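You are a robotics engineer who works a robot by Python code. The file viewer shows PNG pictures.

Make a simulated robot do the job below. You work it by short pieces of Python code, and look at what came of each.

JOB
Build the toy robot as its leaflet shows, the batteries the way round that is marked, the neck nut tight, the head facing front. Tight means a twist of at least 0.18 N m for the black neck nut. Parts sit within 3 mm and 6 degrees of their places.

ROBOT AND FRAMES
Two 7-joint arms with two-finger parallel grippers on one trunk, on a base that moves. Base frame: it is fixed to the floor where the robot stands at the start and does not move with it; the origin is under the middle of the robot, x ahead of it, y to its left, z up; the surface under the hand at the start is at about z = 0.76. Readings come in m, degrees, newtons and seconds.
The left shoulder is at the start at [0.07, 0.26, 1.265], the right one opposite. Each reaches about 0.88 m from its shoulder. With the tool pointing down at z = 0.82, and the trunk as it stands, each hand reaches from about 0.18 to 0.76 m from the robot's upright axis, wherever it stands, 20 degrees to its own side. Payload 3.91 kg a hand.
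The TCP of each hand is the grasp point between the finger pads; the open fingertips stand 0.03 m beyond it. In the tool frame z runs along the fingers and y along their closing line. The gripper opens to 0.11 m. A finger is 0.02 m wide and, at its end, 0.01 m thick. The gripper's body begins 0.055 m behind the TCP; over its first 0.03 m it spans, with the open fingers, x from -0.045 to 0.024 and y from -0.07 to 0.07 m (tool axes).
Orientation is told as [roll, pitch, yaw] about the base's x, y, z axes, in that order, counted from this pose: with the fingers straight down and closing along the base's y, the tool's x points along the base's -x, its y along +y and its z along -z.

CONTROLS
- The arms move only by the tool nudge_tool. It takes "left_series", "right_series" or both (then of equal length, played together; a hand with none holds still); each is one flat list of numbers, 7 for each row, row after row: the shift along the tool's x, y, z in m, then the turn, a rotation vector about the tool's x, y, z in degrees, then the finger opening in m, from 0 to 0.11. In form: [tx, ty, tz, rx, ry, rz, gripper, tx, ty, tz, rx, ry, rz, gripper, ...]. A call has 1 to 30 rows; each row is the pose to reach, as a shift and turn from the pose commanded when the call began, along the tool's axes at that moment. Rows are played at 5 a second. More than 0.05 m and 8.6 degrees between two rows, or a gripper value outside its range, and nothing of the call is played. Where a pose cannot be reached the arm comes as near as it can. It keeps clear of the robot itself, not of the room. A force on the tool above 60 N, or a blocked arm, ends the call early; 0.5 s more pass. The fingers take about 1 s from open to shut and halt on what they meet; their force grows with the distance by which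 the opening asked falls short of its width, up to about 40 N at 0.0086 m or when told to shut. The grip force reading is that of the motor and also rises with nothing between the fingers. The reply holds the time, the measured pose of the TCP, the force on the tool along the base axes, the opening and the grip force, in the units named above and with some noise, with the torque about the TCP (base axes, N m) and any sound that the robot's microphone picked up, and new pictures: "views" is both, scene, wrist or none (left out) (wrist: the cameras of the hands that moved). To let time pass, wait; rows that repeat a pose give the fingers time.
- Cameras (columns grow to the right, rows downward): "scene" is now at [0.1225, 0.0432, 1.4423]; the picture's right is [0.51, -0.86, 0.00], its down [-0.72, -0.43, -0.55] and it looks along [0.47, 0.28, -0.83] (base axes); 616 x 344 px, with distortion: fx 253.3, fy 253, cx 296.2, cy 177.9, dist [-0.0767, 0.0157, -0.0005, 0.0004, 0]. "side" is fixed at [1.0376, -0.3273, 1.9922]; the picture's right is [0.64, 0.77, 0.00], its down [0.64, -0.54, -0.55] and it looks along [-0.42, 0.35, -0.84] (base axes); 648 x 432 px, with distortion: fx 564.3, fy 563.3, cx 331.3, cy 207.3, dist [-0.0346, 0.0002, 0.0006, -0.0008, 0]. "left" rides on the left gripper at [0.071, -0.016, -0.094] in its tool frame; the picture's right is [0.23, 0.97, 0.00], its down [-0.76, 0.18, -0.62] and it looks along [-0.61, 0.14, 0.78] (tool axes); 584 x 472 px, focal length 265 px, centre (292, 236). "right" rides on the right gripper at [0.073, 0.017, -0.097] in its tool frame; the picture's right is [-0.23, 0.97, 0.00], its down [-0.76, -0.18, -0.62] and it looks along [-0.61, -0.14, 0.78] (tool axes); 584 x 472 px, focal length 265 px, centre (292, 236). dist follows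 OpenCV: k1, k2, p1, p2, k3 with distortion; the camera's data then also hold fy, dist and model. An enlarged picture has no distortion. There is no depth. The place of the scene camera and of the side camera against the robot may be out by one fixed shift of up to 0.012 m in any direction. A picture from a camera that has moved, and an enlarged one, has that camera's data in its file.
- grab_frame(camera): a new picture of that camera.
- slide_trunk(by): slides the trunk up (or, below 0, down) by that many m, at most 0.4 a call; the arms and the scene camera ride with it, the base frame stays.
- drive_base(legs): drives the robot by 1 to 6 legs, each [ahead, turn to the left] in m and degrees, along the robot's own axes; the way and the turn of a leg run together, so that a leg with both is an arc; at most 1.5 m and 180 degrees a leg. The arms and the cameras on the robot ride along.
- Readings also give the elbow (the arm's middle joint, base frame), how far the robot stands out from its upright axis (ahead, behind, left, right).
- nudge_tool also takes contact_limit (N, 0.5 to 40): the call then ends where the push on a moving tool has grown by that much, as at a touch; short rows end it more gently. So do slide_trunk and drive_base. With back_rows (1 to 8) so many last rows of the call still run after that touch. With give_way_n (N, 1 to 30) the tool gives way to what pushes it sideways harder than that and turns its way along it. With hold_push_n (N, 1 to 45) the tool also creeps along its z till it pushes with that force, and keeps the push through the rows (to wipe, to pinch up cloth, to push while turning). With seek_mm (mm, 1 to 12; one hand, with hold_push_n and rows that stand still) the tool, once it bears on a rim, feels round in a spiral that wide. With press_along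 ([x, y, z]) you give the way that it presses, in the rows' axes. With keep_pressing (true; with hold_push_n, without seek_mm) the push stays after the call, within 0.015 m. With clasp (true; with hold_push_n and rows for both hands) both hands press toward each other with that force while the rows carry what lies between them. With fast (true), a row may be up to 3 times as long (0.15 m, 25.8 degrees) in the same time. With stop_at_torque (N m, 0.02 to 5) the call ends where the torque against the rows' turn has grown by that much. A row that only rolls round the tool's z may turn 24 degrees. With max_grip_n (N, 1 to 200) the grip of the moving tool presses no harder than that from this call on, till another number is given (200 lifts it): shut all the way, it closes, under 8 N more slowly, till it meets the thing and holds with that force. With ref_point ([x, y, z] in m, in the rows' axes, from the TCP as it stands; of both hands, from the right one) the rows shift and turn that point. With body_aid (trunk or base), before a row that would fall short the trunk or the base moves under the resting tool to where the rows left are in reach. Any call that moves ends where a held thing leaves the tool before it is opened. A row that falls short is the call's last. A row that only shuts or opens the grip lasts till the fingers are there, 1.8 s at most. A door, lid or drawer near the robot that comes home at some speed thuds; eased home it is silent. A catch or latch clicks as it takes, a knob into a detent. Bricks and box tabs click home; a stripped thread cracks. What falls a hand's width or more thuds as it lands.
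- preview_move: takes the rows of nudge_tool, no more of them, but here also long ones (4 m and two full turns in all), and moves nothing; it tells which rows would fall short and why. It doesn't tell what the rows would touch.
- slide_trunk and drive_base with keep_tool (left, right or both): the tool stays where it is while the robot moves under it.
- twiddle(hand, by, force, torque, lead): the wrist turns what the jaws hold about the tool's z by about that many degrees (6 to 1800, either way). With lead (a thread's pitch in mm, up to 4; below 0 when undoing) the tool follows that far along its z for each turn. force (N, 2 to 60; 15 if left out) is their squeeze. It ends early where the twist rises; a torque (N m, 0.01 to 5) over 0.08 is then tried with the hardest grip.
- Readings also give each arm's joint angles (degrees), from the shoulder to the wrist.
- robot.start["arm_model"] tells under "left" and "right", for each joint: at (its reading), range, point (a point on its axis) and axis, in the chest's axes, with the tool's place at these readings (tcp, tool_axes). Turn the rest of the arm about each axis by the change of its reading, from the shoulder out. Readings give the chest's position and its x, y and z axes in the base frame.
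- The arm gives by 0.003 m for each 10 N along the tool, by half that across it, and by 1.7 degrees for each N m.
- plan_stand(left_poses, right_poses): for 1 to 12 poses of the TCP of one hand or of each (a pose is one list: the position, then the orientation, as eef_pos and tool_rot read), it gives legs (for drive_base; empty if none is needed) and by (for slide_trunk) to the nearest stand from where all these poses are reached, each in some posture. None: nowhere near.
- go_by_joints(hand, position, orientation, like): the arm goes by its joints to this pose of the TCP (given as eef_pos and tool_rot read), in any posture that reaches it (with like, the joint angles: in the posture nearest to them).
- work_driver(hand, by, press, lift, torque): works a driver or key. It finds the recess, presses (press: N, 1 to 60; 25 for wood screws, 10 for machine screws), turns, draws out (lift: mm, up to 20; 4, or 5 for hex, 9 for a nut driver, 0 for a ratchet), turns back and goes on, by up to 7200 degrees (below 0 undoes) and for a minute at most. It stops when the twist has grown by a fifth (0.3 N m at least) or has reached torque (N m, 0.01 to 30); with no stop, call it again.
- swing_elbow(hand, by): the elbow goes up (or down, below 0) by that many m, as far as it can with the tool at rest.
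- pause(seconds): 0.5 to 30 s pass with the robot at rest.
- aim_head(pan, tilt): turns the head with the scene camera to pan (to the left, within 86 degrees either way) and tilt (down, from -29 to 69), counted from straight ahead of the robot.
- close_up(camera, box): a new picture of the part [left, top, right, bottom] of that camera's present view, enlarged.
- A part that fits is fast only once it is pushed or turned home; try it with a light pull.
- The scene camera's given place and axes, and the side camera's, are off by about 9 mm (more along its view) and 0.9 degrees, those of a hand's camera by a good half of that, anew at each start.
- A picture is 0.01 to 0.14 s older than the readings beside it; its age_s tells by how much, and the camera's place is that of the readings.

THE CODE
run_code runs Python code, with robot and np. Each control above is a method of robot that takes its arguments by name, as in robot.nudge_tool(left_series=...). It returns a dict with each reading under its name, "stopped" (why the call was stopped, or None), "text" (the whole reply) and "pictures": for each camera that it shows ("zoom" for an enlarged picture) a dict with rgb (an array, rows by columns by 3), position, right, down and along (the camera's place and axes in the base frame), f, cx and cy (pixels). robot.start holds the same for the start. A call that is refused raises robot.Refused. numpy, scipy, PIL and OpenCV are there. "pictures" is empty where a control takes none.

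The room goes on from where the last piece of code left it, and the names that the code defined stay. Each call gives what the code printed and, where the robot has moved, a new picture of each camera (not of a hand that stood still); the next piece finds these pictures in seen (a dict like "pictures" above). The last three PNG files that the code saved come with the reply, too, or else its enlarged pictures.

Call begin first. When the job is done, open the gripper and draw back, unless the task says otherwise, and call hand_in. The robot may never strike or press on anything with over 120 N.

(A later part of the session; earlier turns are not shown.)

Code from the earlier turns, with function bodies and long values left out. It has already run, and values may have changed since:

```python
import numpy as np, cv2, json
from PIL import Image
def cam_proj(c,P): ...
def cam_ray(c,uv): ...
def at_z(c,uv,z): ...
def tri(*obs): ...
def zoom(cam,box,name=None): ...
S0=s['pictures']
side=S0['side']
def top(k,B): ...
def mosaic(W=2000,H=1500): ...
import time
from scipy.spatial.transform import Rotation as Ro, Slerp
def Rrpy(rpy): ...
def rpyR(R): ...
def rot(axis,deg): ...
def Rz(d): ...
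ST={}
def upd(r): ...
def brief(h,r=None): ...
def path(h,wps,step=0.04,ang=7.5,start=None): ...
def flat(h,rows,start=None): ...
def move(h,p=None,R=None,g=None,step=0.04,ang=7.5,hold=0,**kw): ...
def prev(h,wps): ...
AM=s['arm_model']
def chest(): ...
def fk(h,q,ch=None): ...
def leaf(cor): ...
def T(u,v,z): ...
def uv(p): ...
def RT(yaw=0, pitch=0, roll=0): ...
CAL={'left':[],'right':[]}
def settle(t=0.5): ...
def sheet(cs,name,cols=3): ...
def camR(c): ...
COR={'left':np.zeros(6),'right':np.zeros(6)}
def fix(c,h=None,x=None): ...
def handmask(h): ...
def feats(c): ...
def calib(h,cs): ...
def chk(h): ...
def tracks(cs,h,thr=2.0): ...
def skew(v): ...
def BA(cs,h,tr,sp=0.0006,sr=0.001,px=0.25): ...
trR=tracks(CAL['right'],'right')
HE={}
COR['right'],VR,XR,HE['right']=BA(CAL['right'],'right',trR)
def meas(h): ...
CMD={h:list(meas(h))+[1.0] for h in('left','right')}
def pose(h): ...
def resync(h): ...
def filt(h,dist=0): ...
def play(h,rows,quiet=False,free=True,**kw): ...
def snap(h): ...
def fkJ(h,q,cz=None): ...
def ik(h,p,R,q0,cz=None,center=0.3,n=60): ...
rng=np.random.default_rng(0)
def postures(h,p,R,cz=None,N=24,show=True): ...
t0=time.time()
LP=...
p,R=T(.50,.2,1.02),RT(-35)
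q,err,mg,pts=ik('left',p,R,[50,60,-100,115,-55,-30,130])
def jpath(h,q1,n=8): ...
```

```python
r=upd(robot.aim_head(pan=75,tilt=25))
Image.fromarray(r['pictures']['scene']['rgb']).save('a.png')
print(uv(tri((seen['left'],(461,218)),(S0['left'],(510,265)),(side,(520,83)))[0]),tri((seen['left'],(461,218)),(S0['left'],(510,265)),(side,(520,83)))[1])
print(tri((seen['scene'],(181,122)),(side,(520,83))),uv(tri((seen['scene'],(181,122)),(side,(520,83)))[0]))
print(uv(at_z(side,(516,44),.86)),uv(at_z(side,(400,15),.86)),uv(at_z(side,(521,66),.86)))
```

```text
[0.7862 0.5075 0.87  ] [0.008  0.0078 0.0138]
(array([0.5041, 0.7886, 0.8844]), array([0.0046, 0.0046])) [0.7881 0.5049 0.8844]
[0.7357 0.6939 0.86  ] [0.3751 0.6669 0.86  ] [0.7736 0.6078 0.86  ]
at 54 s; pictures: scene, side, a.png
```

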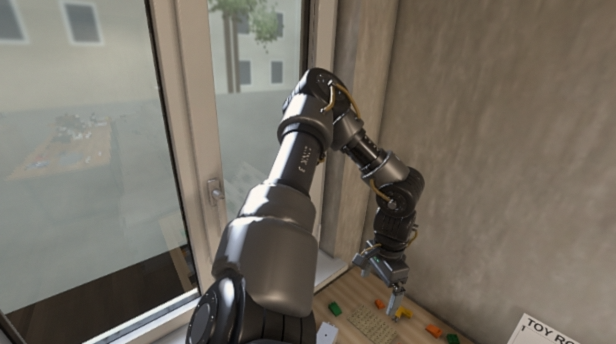

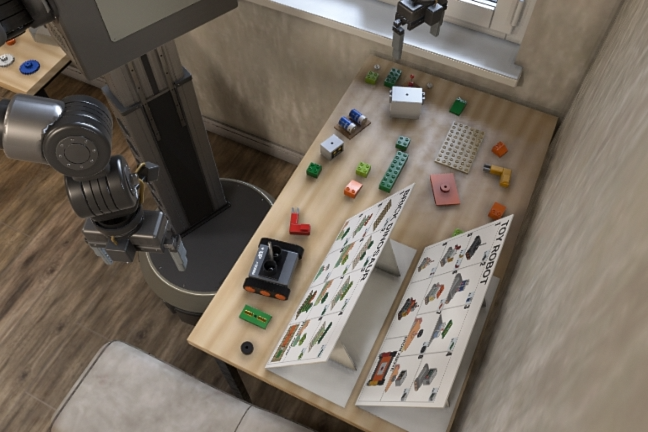

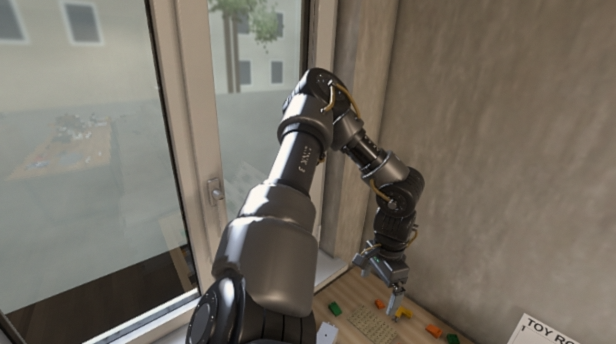

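```python
r=upd(robot.aim_head(pan=-80,tilt=20));a=r['pictures']['scene']
r=upd(robot.aim_head(pan=-80,tilt=62));b=r['pictures']['scene']
sheet([a,b],'a.png',1)
print(uv(at_z(side,(108,213),0)),uv(at_z(side,(108,342),0.6)),uv(at_z(side,(245,398),0.0)))
print(uv(tri((seen['side'],(108,342)),(CAL['right'][1],(28,148)))[0]))
```

```text
[-0.5867  0.0088  0.    ] [ 0.0769 -0.5323  0.6   ] [ 0.3178 -0.403   0.    ]
[ 0.112  -0.5436  0.6862]
at 58 s; pictures: scene, side, a.png
```

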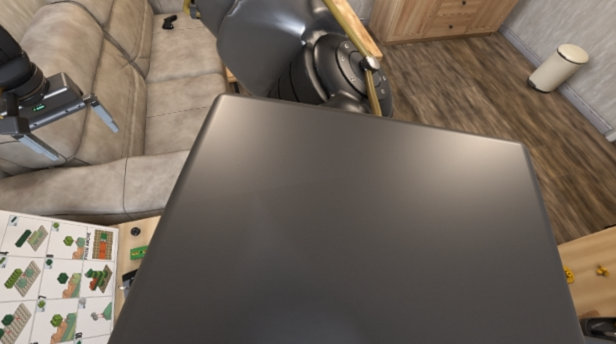

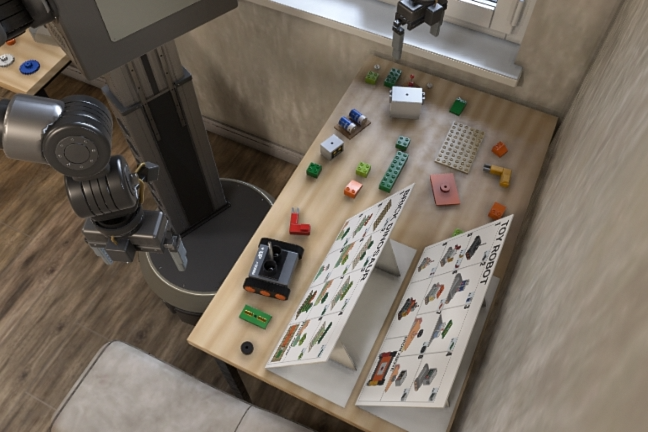

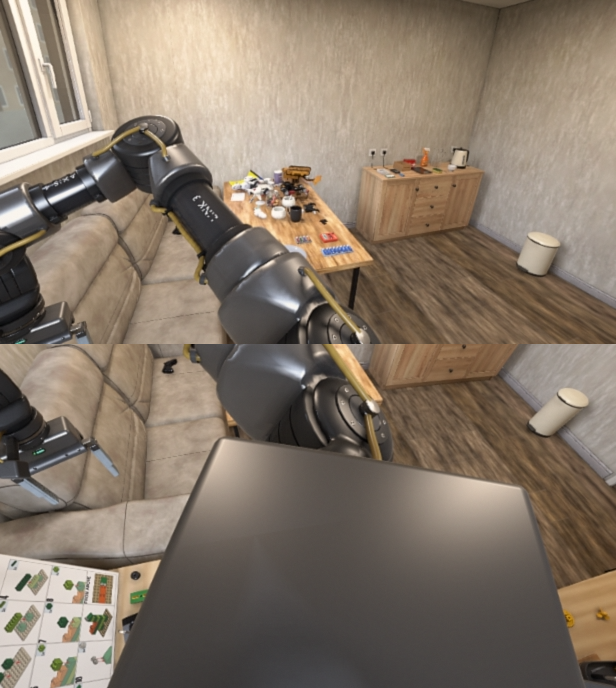

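```python
r=upd(robot.aim_head(pan=0,tilt=58))
r=upd(robot.drive_base(legs=[[0,-65],[0.13,0],[0,85]]));print(r['text'])
settle(1);resync('left');resync('right')
```

```text
time_s: 67.7
left_eef_pos: [0.2395, 0.4619, 1.1402]
left_tool_rot: [0.0, 0.0, 22.9]
left_ft_force: [-0.7, 0.2, 0.8]
left_moment: [0.02, 0.0, -0.03]
left_grip_width: 0.1099
left_gripper_force: 0.0
left_joint angles: [-36.0, 128.0, 8.8, 122.5, -46.9, 9.2, 141.5]
left_elbow: [0.0554, 0.4825, 1.5585]
right_eef_pos: [0.6522, -0.1805, 1.196]
right_tool_rot: [-0.1, 0.5, -22.5]
right_ft_force: [0.9, -0.2, -0.6]
right_moment: [-0.01, -0.03, -0.05]
right_grip_width: 0.1101
right_gripper_force: 0.0
right_joint angles: [119.6, 34.2, -124.0, 104.5, -68.3, 19.8, -158.0]
right_elbow: [0.5649, -0.3941, 1.5305]
trunk travel left (down, up): [-0.894, 0.046]
robot x, y, heading: [0.0577, -0.1207, 23.0]
stands out: [0.582, 0.284, 0.639, 0.532]
chest position: [0.0576, -0.1193, 1.3834]
chest axes: [[0.9216, 0.3882, -0.0002], [-0.3882, 0.9216, 0.0004], [0.0003, -0.0003, 1.0]]
head pan, tilt: [-0.1, 57.9]
at 69 s; pictures: scene, right, left, side
```

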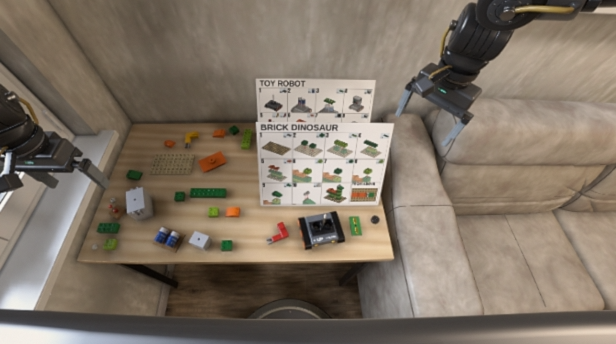

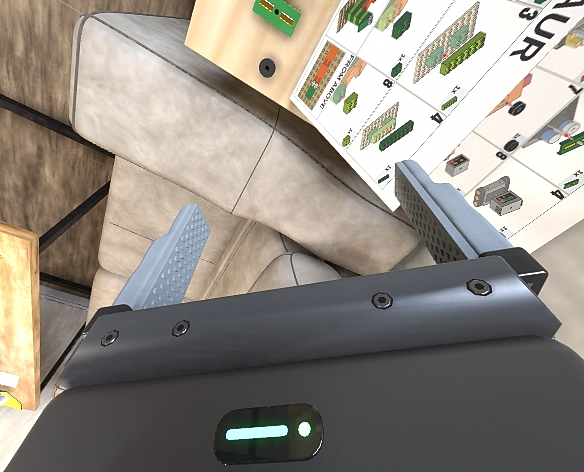

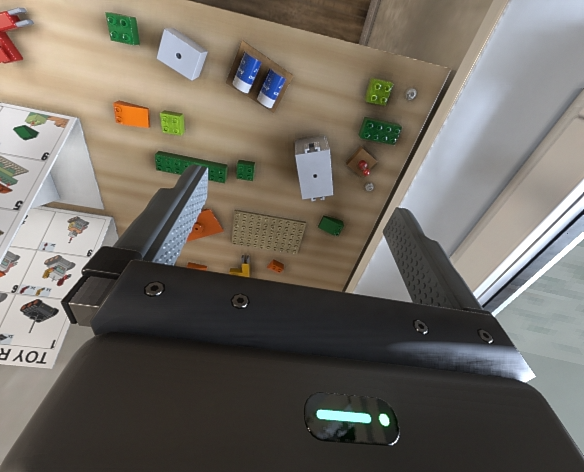

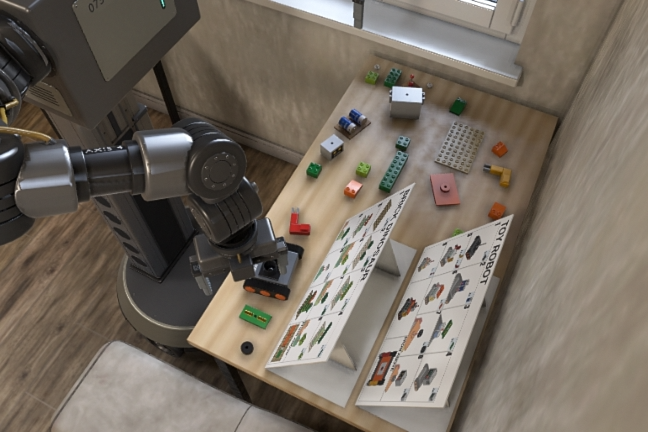

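```python
CAL['left']=[snap('left')]
def gj(h,p,R,like=None):
    kw={} if like is None else dict(like=[float(x) for x in like])
    r=upd(robot.go_by_joints(hand=h,position=[float(x) for x in p],orientation=[float(x) for x in rpyR(R)],**kw));settle()
    CMD[h]=[np.array(p,float),R.copy(),0.3];filt(h);brief(h,r);return r
p,R=T(.48,.2,1.05),RT(-25)
q,err,mg,pts=ik('left',p,R,[50,60,-100,115,-55,-30,130]);print(q,err,mg)
jpath('left',q,6)
gj('left',p,R,q)
LP=[(.48,.30,0.98,-10,10,0),(.44,.30,0.96,-50,0,0),(.44,.26,0.96,-90,0,0),(.42,.22,0.96,-120,10,0),(.42,.22,0.96,-160,10,0),(.42,.28,.96,-200,10,0),(.45,.30,.96,-235,0,0)]
prev('left',[(T(u,v,z),RT(y,pt,ro)) for (u,v,z,y,pt,ro) in LP])
```

```text
[  98.4663   48.3119 -118.7489  111.2817  -67.0658   -2.6535  128.0074] 2.2828263268706476e-16 16.934198340407562
[0.412 0.319 1.139] [ 0.  0. 23.] elb [0.26 0.41 1.56] j5 [0.4  0.31 1.41]
[0.359 0.402 1.123] [-5. -3. 40.] elb [0.14 0.48 1.51] j5 [0.33 0.41 1.39]
[0.338 0.371 1.052] [-15.   0.  45.] elb [0.11 0.5  1.41] j5 [0.31 0.43 1.31]
[0.367 0.277 1.002] [-22.   3.  36.] elb [0.17 0.49 1.33] j5 [0.36 0.38 1.25]
[0.415 0.2   1.001] [-19.   1.  17.] elb [0.28 0.45 1.32] j5 [0.43 0.28 1.25]
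[0.48 0.2  1.05] [-0.  0. -0.] elb [0.36 0.38 1.41] j5 [0.48 0.2  1.32]
left [0.3521, 0.3834, 1.0503] [-0.1, 0.2, 0.0] F [0.5, 0.6, 0.4] M [0.05, 0.0, -0.01] w 0.1099 gf 0.0 j [97.6, 48.5, -117.0, 110.9, -68.3, -2.6, 127.7] stop None []
left hand would fall short: row 7 (row 7: joint 5, 7 at its end (1 is at the shoulder); short by 0.008 m and 82.0 degrees; another posture of the arm reaches the last pose; with body_aid the robot looks for a place from which the rows are in reach)
at 74 s; pictures: scene, left, side
```

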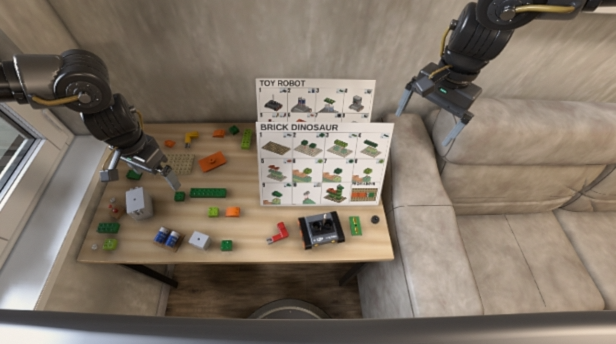

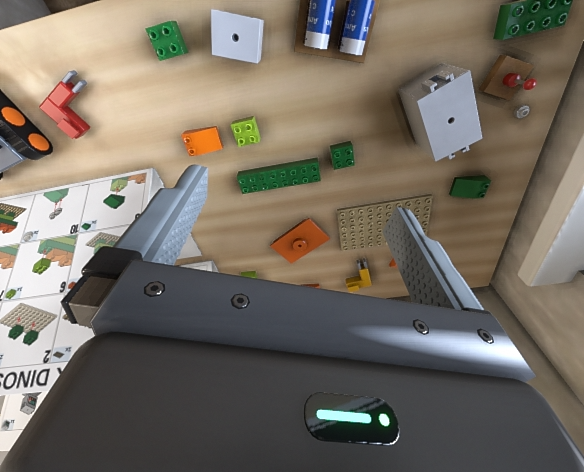

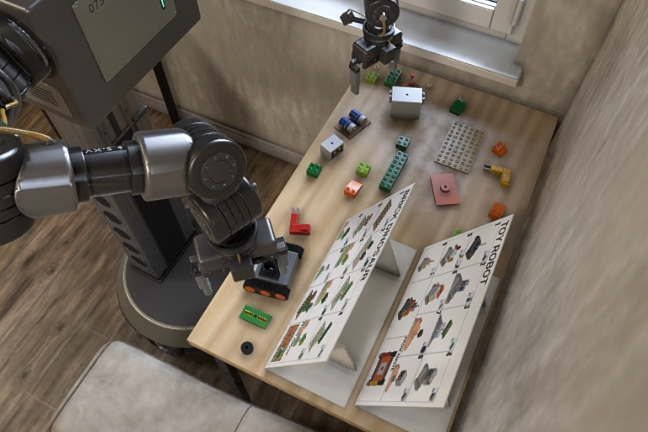

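```python
def views(h,LP,store):
    for (u,v,z,y,pt,ro) in LP:
        r=move(h,T(u,v,z),RT(y,pt,ro),step=.03,ang=6,quiet=True);settle()
        print(np.round(meas(h)[0]-T(u,v,z),4),ST[h+'_joint angles'],np.round(uv(ST[h+'_elbow']),2))
        store.append(snap(h))
        if np.linalg.norm(meas(h)[0]-T(u,v,z))>.006: resync(h);break
CAL['left'].append(snap('left'))
LP=[(.45,.30,0.96,-10,10,0),(.42,.26,0.94,-50,0,0),(.44,.22,0.96,-90,0,0),(.42,.22,0.96,-120,10,0),(.42,.22,0.96,-160,10,0),(.42,.28,.96,-195,10,0),
(.44,.0,1.02,-170,10,0),(.45,-.12,1.02,-150,10,0),(.46,-.15,1.02,-120,15,0),(.46,-.15,1.0,-90,15,15),(.46,-.12,1.0,-75,-10,-15),(.47,-.15,1.0,-50,10,0),(.46,-.12,0.97,-25,0,0),(.46,-.08,0.97,-20,-20,0),(.45,-.08,1.0,-5,0,10),(.45,-.05,1.1,-45,0,0)]
prev('left',[(T(u,v,z),RT(y,pt,ro)) for (u,v,z,y,pt,ro) in LP])
views('left',LP[:6],CAL['left'])
sheet([c['rgb'][:330] for c in CAL['left'][2:]],'a.png',3)
```

```text
left hand would fall short: row 15, 16 (row 15: joint 5, 7 at its end (1 is at the shoulder); short by 0.021 m and 18.0 degrees; another posture of the arm reaches the last pose; with body_aid the robot looks for a place from which the rows are in reach)
[ 0.0019 -0.001  -0.0004] [88.1, 52.8, -122.8, 94.5, -64.3, 1.9, 122.9] [0.34 0.4  1.36]
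[-0.0012  0.0009  0.0007] [82.7, 57.3, -121.3, 108.7, -55.0, -15.2, 89.8] [0.31 0.42 1.34]
[ 0.001  -0.0002 -0.0004] [87.9, 50.7, -123.7, 110.0, -56.6, -12.7, 58.0] [0.35 0.39 1.36]
[ 0.0008  0.0012 -0.0008] [88.0, 47.5, -125.3, 118.3, -63.9, -25.5, 40.3] [0.36 0.38 1.35]
[ 0.0005  0.0007 -0.0011] [85.1, 53.7, -121.6, 120.5, -58.8, -29.7, -6.2] [0.33 0.41 1.34]
[0.0002 0.0009 0.001 ] [87.8, 66.7, -124.3, 115.8, -47.8, -20.8, -61.3] [0.26 0.46 1.35]
at 89 s; pictures: scene, left, side, a.png
```

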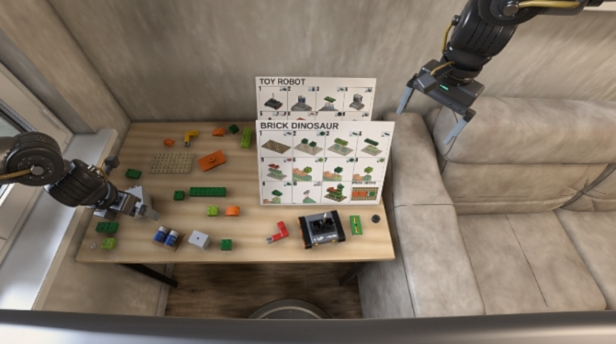

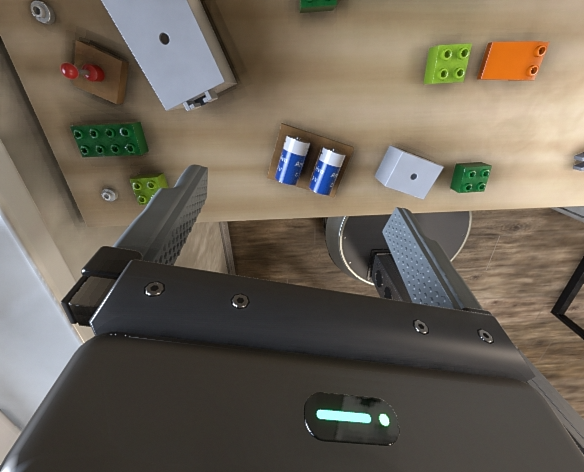

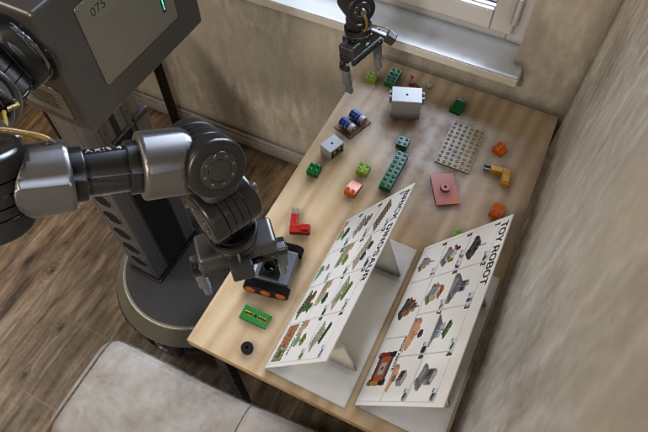

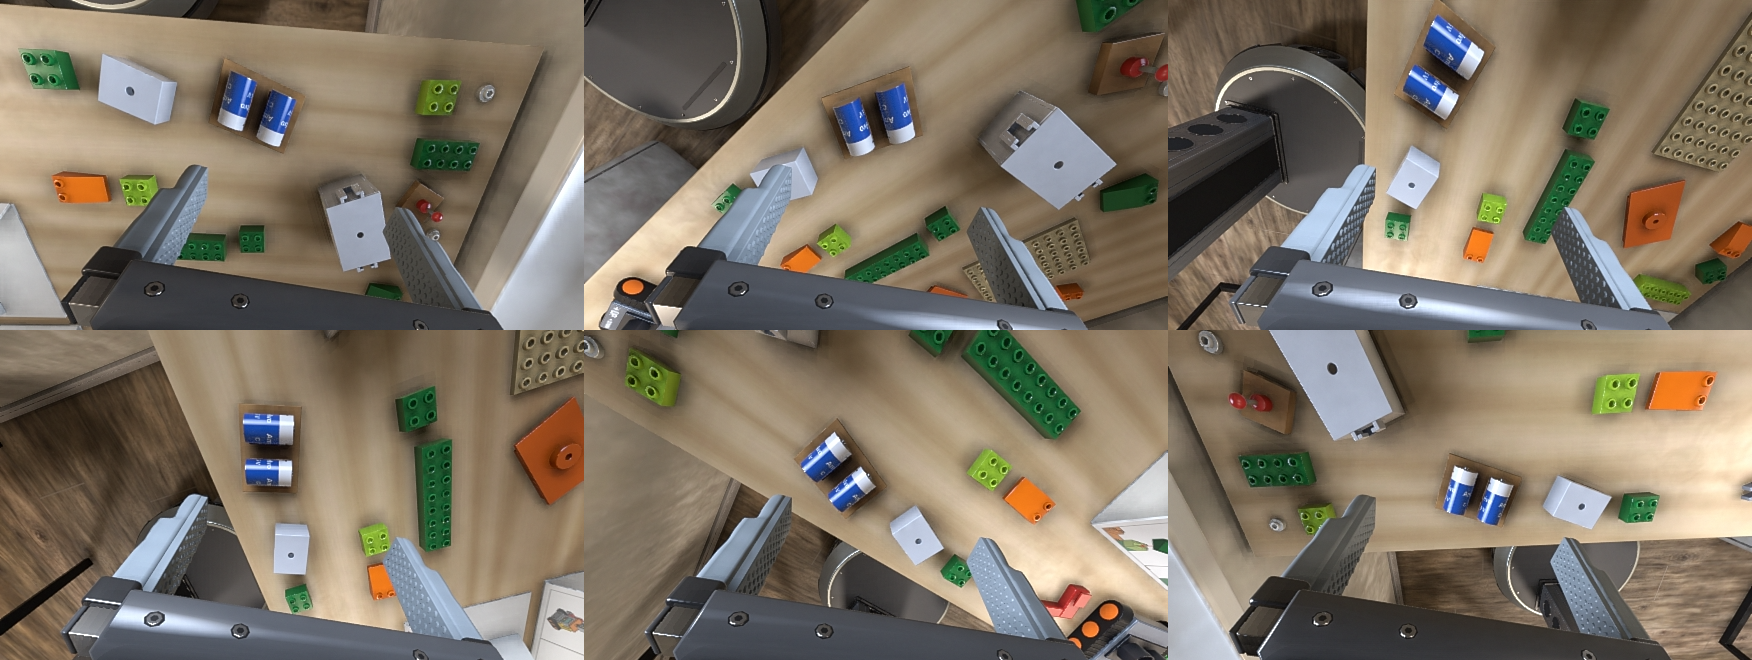

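```python
views('left',LP[6:14]+[(.45,-.05,1.08,-50,0,0)],CAL['left'])
COR['left']=calib('left',CAL['left'])
trL=tracks(CAL['left'],'left')
COR['left'],VL,XL,HE['left']=BA(CAL['left'],'left',trL)
sheet([c['rgb'][:330] for c in CAL['left'][8:]],'a.png',3)
```

```text
[ 0.0025  0.0002 -0.0031] [92.3, 17.2, -115.8, 120.2, -70.9, -19.6, 23.3] [0.46 0.2  1.38]
[-0.0022  0.0004  0.0006] [95.6, -4.1, -117.3, 103.9, -69.3, -7.4, 48.7] [0.46 0.06 1.4 ]
[-0.0013 -0.0005  0.0002] [95.6, -13.7, -118.2, 90.2, -74.9, 1.7, 75.3] [ 0.44 -0.    1.39]
[-0.0022  0.0008  0.0016] [93.3, -17.1, -121.4, 91.1, -76.8, -6.6, 108.7] [ 0.43 -0.03  1.38]
[-0.0005 -0.0006  0.0002] [87.2, 10.7, -110.4, 94.2, -57.1, 8.5, 99.2] [0.46 0.15 1.34]
[ 0.0002 -0.0015 -0.0007] [89.5, -9.3, -116.2, 78.1, -71.9, 11.2, 129.8] [0.45 0.02 1.36]
[ 0.0008 -0.0004  0.0022] [83.9, 1.9, -111.7, 92.1, -68.4, -6.8, 157.0] [0.46 0.1  1.33]
[-0.0008 -0.0002 -0.0001] [82.7, 10.6, -115.4, 110.9, -63.2, -35.7, 168.9] [0.46 0.16 1.32]
[0.0006 0.0023 0.0002] [99.2, 13.7, -109.7, 113.0, -70.4, 1.6, 140.1] [0.45 0.17 1.43]
2698 3302 0.495584576777032 [ -5.5645  -0.2774 -14.9205] [-0.005  -0.2662  0.1221]
2538 3302 0.44506600055917195 [ -5.7805  -0.7015 -14.4897] [-0.0276 -0.2188  0.1036]
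2218 3302 0.3763627005144651 [ -5.7778  -0.7939 -14.3161] [-0.0369 -0.2105  0.0806]
sd [0.0946 0.0855 0.122  0.2351 0.2929 0.1823]
with f [ -5.9469  -1.0721 -13.1355] [-0.0892 -0.1897  0.0943] -0.004396044983263303 0.3747042425053039
[(166, 0.3), (183, 0.58), (117, 0.42), (70, 0.35), (116, 0.29), (195, 0.25), (119, 0.37), (169, 0.35), (228, 0.41), (441, 0.38), (426, 0.32), (445, 0.37), (526, 0.25), (322, 0.4), (231, 0.7), (237, 0.4), (445, 0.51)]
px 0.22180686364509328 1119 279 x [ -5.856   -0.5051 -15.5956] [-0.096  -0.1856  0.0872] prior res [0.3419 0.3561 0.4259] [0.0316 0.0292 0.0457]
sd [0.2123 0.5705 0.8711 0.4413 0.6264 0.7915]
cam [0.5799 0.4865 0.4164]
tcp [0.6761 0.487  0.756 ]
off [ 0.0713 -0.0165 -0.0953] true [ 0.0799 -0.0245 -0.1072]
at 110 s; pictures: scene, left, side, a.png
```

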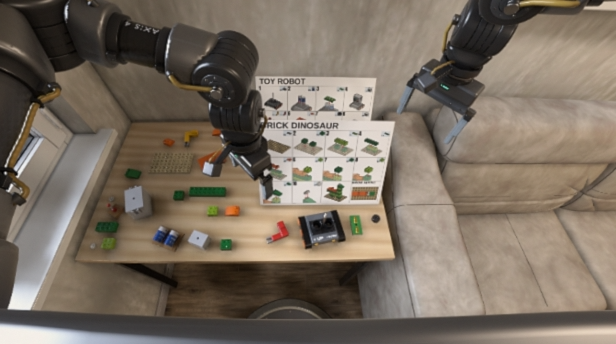

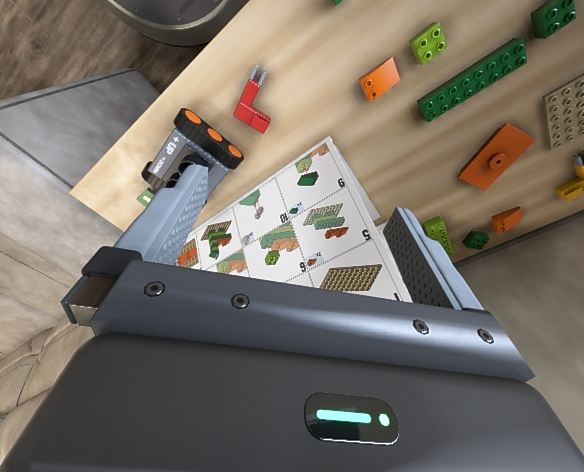

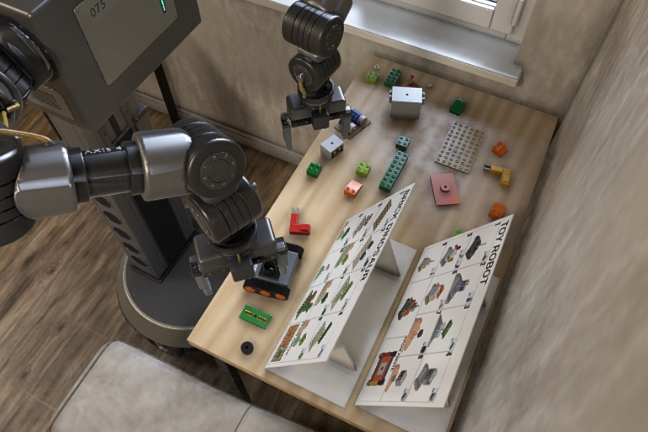

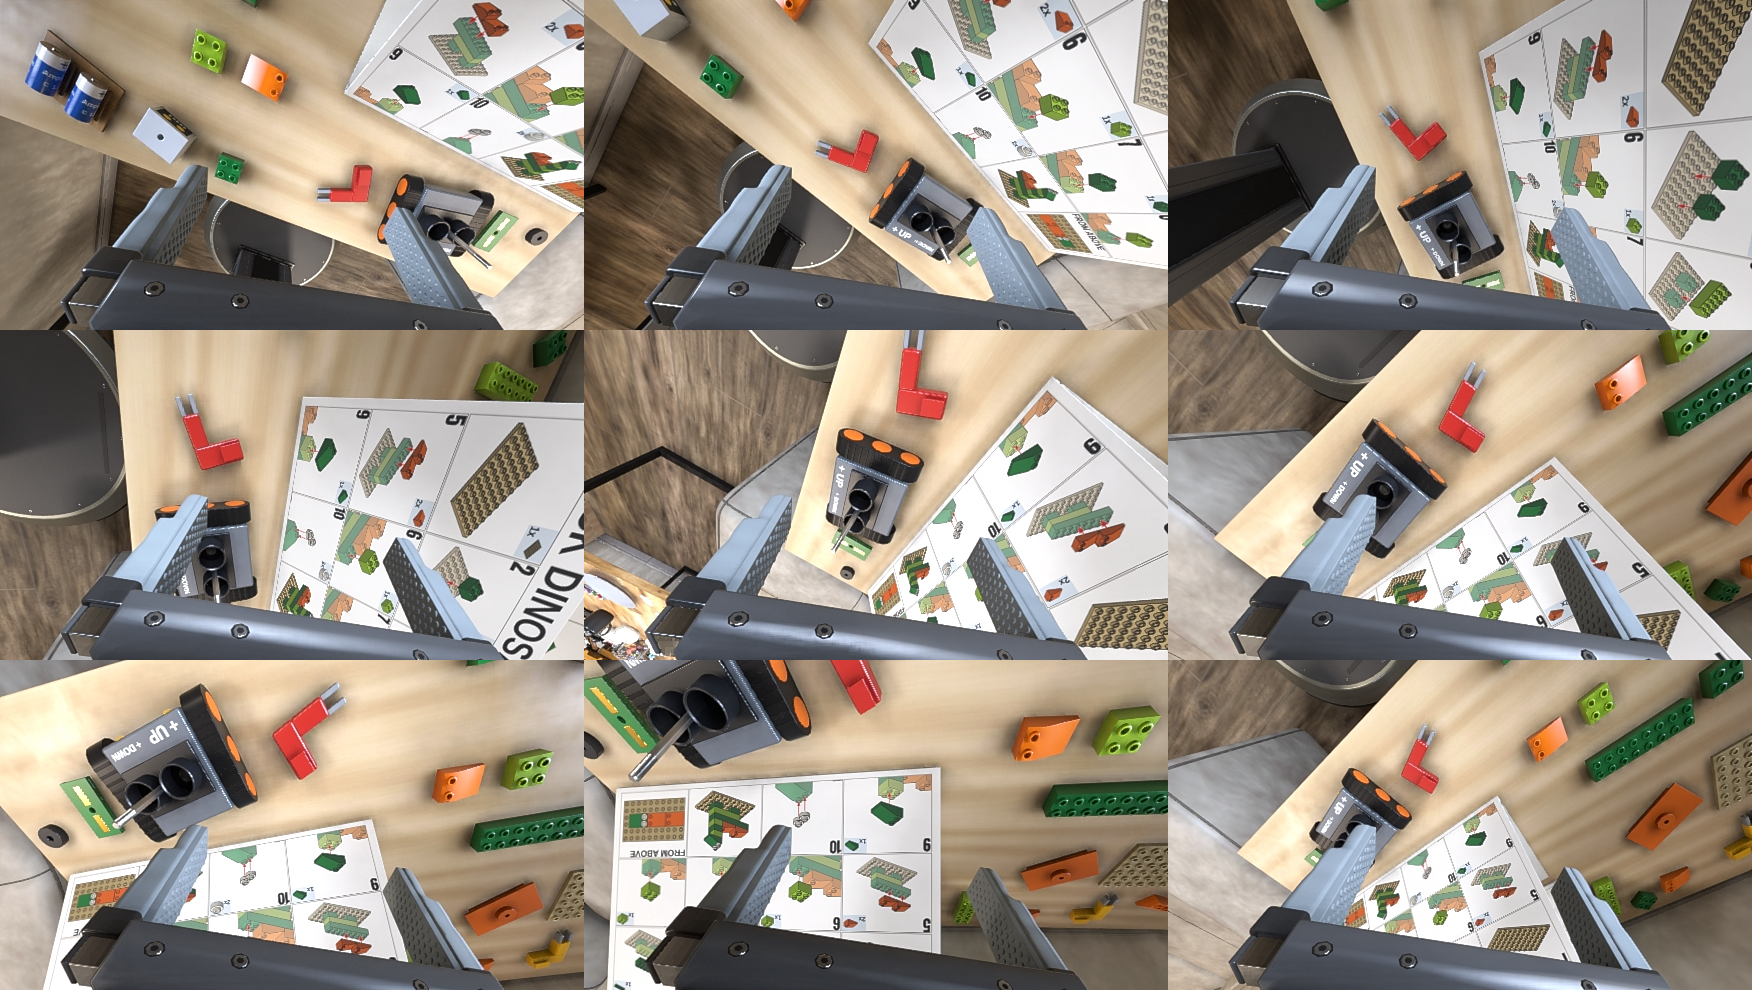

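```python
def toolcam(h,c=None):
    o,R=HE[h];d=dict(position=o,right=R[:,0],down=R[:,1],along=R[:,2],f=265.2,cx=292.,cy=236.);return d
tl,trr=toolcam('left'),toolcam('right')
for a,b in [((154.3,289.3),(110.5,338.5)),((240.5,301.3),(181,328.5)),((421,326.7),(381.8,300.5)),((486,336),(478.8,287.5))]:
    print(tri((tl,a),(trr,b)))
def draw(c,segs,name=None,scale=2,box=None,col=(255,0,255),pts=None,gamma=1.0):
    im=c['rgb']
    if gamma!=1: im=(255*(im/255.)**gamma).astype(np.uint8)
    x0,y0,x1,y1=[int(b) for b in box] if box is not None else (0,0,im.shape[1],im.shape[0])
    x0=max(x0,0);y0=max(y0,0)
    im=cv2.resize(im[y0:y1,x0:x1],None,fx=scale,fy=scale,interpolation=cv2.INTER_CUBIC).copy()
    for sg in segs:
        q=(cam_proj(c,sg)-[x0,y0])*scale-0.5
        cv2.polylines(im,[np.round(q*16).astype(np.int32)],False,col,1,cv2.LINE_AA,4)
    for p in (pts if pts is not None else []):
        q=(cam_proj(c,p)[0]-[x0,y0])*scale-0.5;cv2.drawMarker(im,tuple(int(round(v)) for v in q),(0,255,255),cv2.MARKER_CROSS,9,1)
    if name: Image.fromarray(im).save(name)
    return im
def boxsegs(lo,hi,R=np.eye(3),p=np.zeros(3)):
    c=lambda i,j,k: R@np.array([(lo,hi)[i][0],(lo,hi)[j][1],(lo,hi)[k][2]])+p
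    S=[np.array([c(0,0,k),c(1,0,k),c(1,1,k),c(0,1,k),c(0,0,k)]) for k in(0,1)]
    return S+[np.array([c(i,j,0),c(i,j,1)]) for i in(0,1) for j in(0,1)]
def fingers(w): return boxsegs((-.01,w/2,-.03),(.01,w/2+.01,.03))+boxsegs((-.01,-w/2-.01,-.03),(.01,-w/2,.03))
ims=[]
for h,c in(('left',CAL['left'][-1]),('right',CAL['right'][7])):
    t=toolcam(h);t['rgb']=c['rgb'];ims.append(draw(t,fingers(.11),scale=3,box=(60,140,560,340)))
sheet(ims,'a.png',1)
# common map check
dR=np.array([o[2] for t in trR for o in t[1]]);iR=np.array([k for k,t in enumerate(trR) for o in t[1]])
dL=np.array([o[2] for t in trL for o in t[1]]);iL=np.array([k for k,t in enumerate(trL) for o in t[1]])
pr={(iL[m.queryIdx],iR[m.trainIdx]) for m in cv2.BFMatcher().match(dL,dR) if m.distance<.25}
A=np.array([XL[a] for a,b in pr]);B=np.array([XR[b] for a,b in pr]);k=(np.linalg.norm(A-B,axis=1)<.008)&(A[:,2]>.7)
print(k.sum(),np.median((A-B)[k],0),(A-B)[k].std(0))
```

```text
(array([ 0.0231, -0.046 , -0.0648]), array([0.0001, 0.0001]))
(array([ 0.0235, -0.025 , -0.065 ]), array([0.0001, 0.0001]))
(array([ 0.0237,  0.0252, -0.065 ]), array([0.0002, 0.0002]))
(array([ 0.0239,  0.0458, -0.0652]), array([0.0002, 0.0002]))
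19 [ 0.     -0.001   0.0003] [0.0011 0.0015 0.0019]
at 110 s; pictures: a.png
```

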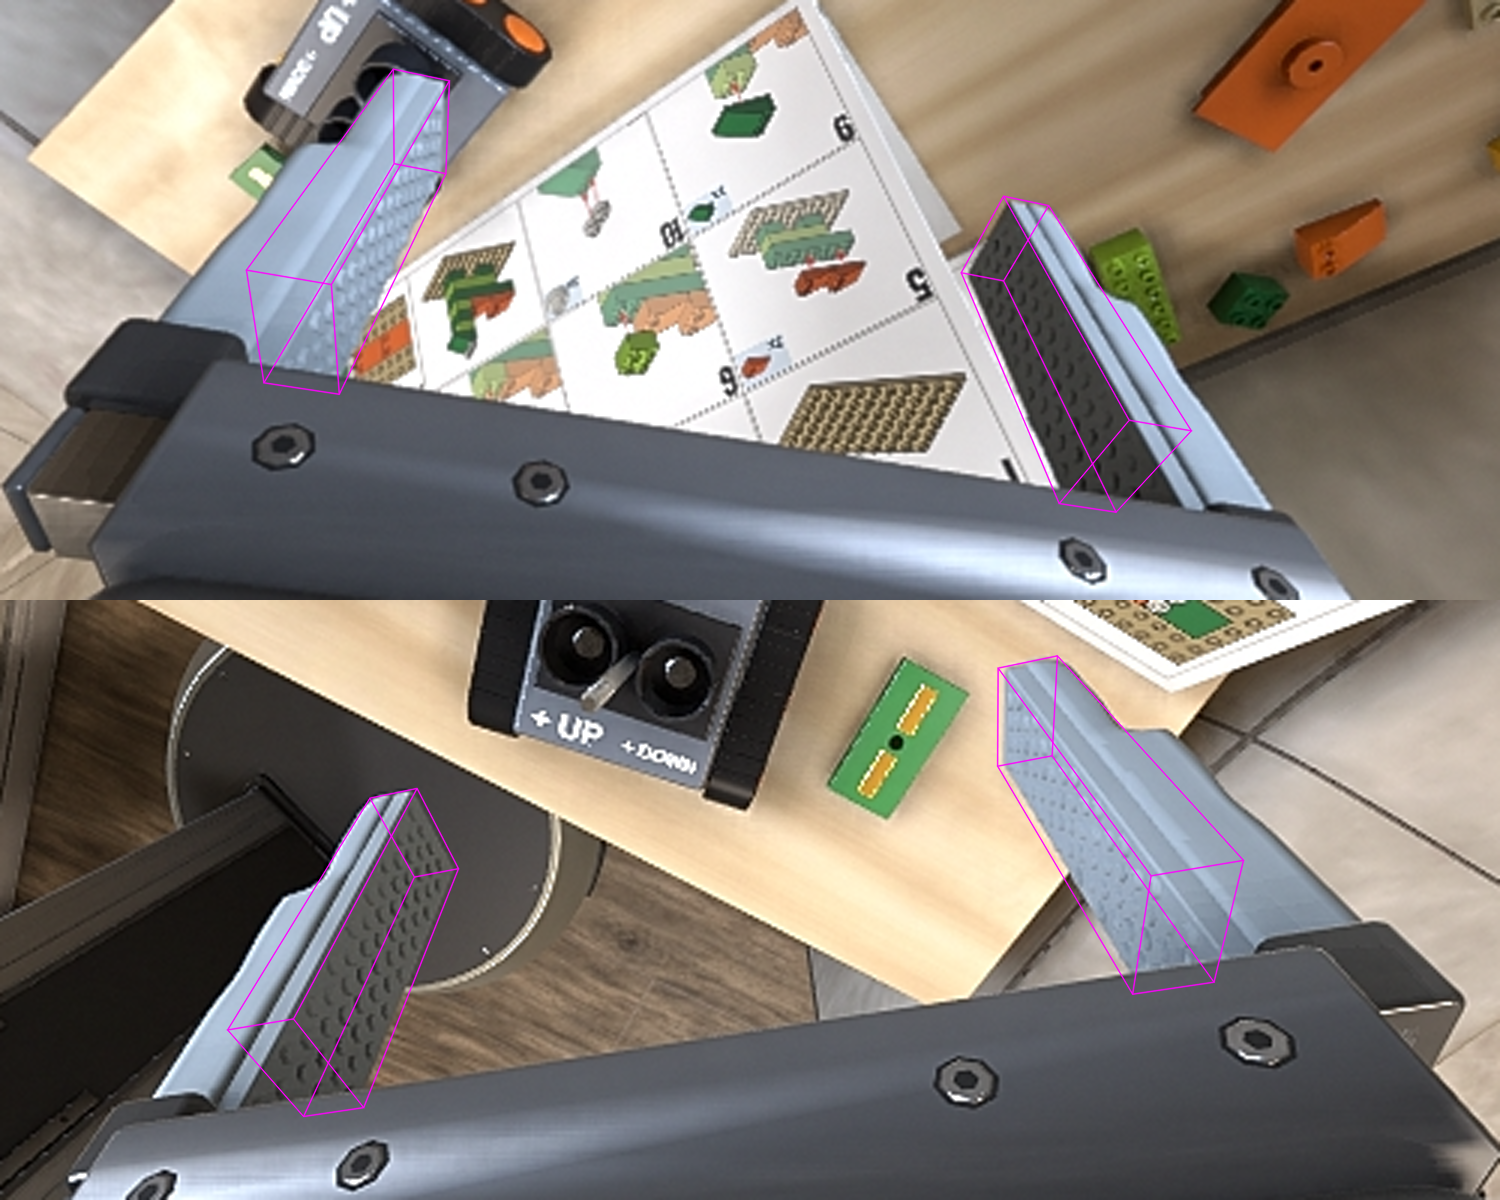

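```python
def best(c,h):
    """camera pose from camera reading, TCP reading and commanded pose"""
    f=fix(c,h);o,Rc=HE[h];pm,Rm=meas(h);pc,Rcm=pose(h)
    Ps=[f['position'],pm+Rm@o];Rs=[camR(f),Rm@Rc];w=[1,1]
    if np.linalg.norm(pm-pc)<.0035: Ps.append(pc+Rcm@o);Rs.append(Rcm@Rc);w.append(1.5)
    R=Ro.from_matrix(Rs).mean(weights=w).as_matrix();d=dict(c)
    d.update(position=np.average(Ps,0,w),right=R[:,0],down=R[:,1],along=R[:,2],hand=h)
    Rt=R@Rc.T;d['tool']=(d['position']-Rt@o,Rt);return d
def view(h): return best(robot.grab_frame(camera=h)['pictures'][h],h)
def look(h,P=None,half=0.05,box=None,base=None):
    c=base or (view(h) if h in HE else robot.grab_frame(camera=h)['pictures'][h])
    H,W=c['rgb'].shape[:2]
    if box is None:
        q=cam_proj(c,P)[0];r_=max(c['f']*half/((np.array(P)-c['position'])@c['along']),H/12);rx=r_*W/H
        q=np.clip(q,[rx,r_],[W-rx,H-r_]);box=[max(q[0]-rx,0),max(q[1]-r_,0),min(q[0]+rx,W),min(q[1]+r_,H)]
    z=dict(zoom(h,np.round(box)))
    if h in HE:
        for k in('position','right','down','along','hand','tool'): z[k]=c[k]
    return z
for nm,VV,ids in (('R',VR,[1,2,5,6,7]),):
    print(tri((VR[5],(286,38)),(VR[1],(302,183)),(VR[2],(325,141)),(VR[3],(272,27))))
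move('left',T(.44,-.13,.96),RT(-85,-5),step=.03,quiet=True);settle()
C0=T(.42,-.24,.83)
zA=look('left',C0,.075)
Image.fromarray(zA['rgb']).save('a.png');print(zA['f'],zA['cx'],zA['cy'])
```

```text
(array([ 0.489 , -0.0412,  0.9021]), array([0.0005, 0.0008, 0.0011, 0.0011]))
941.3 430.4 305.2
at 112 s; pictures: scene, left, side, a.png
```

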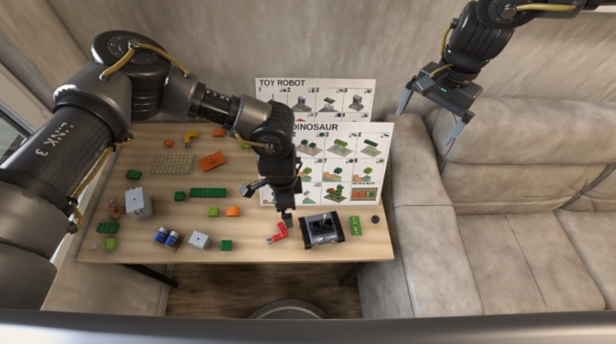

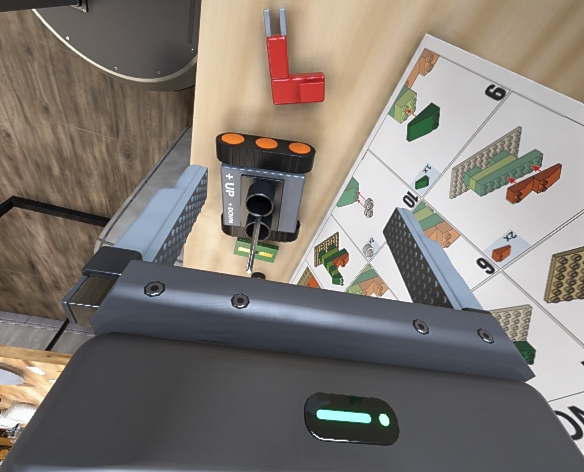

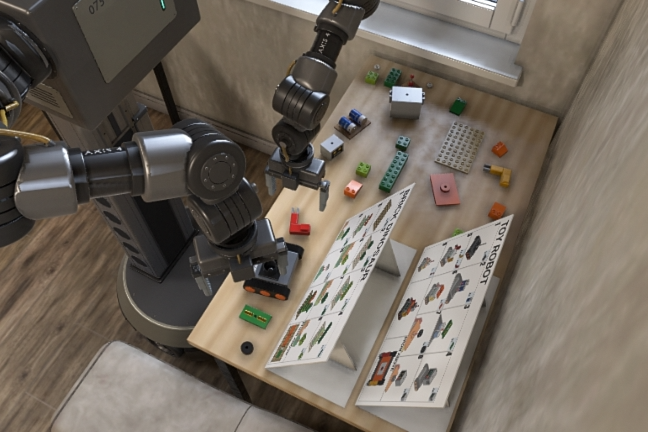

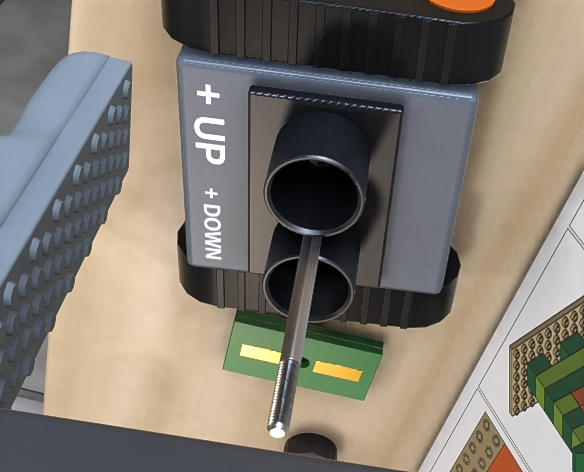

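```python
vA=view('left');zA2=look('left',T(.42,-.09,.77),.05)
prev('left',[(T(.38,-.22,.965),RT(-25,-5)),(T(.45,-.25,.97),RT(-70,10))])
move('left',T(.38,-.22,.965),RT(-25,-5),step=.03,quiet=True);settle()
vB=view('left');zB=look('left',C0,.075,base=vB)
move('left',T(.43,-.27,.97),RT(-80,10),step=.03,quiet=True);settle()
vC=view('left');zC=look('left',C0,.06,base=vC);zC2=look('left',T(.435,-.39,.77),.06,base=vC)
def up(z,name,scale=2,gamma=.75): return draw(z,[],name,scale=scale,gamma=gamma)
up(zA,'a.png');up(zB,'b.png');up(zC,'c.png');
```

```text
left hand would fall short: row 3 (row 3: joint 2, 5 at its end (1 is at the shoulder); short by 0.008 m and 5.0 degrees; the last pose is in reach with the trunk moved by -0.15 m; with body_aid the robot looks for a place from which the rows are in reach)
  ! off left [-0.0141  0.0069 -0.0004] [-1.7278 -3.0589 11.722 ]
at 118 s; pictures: scene, left, side, a.png, b.png, c.png
```

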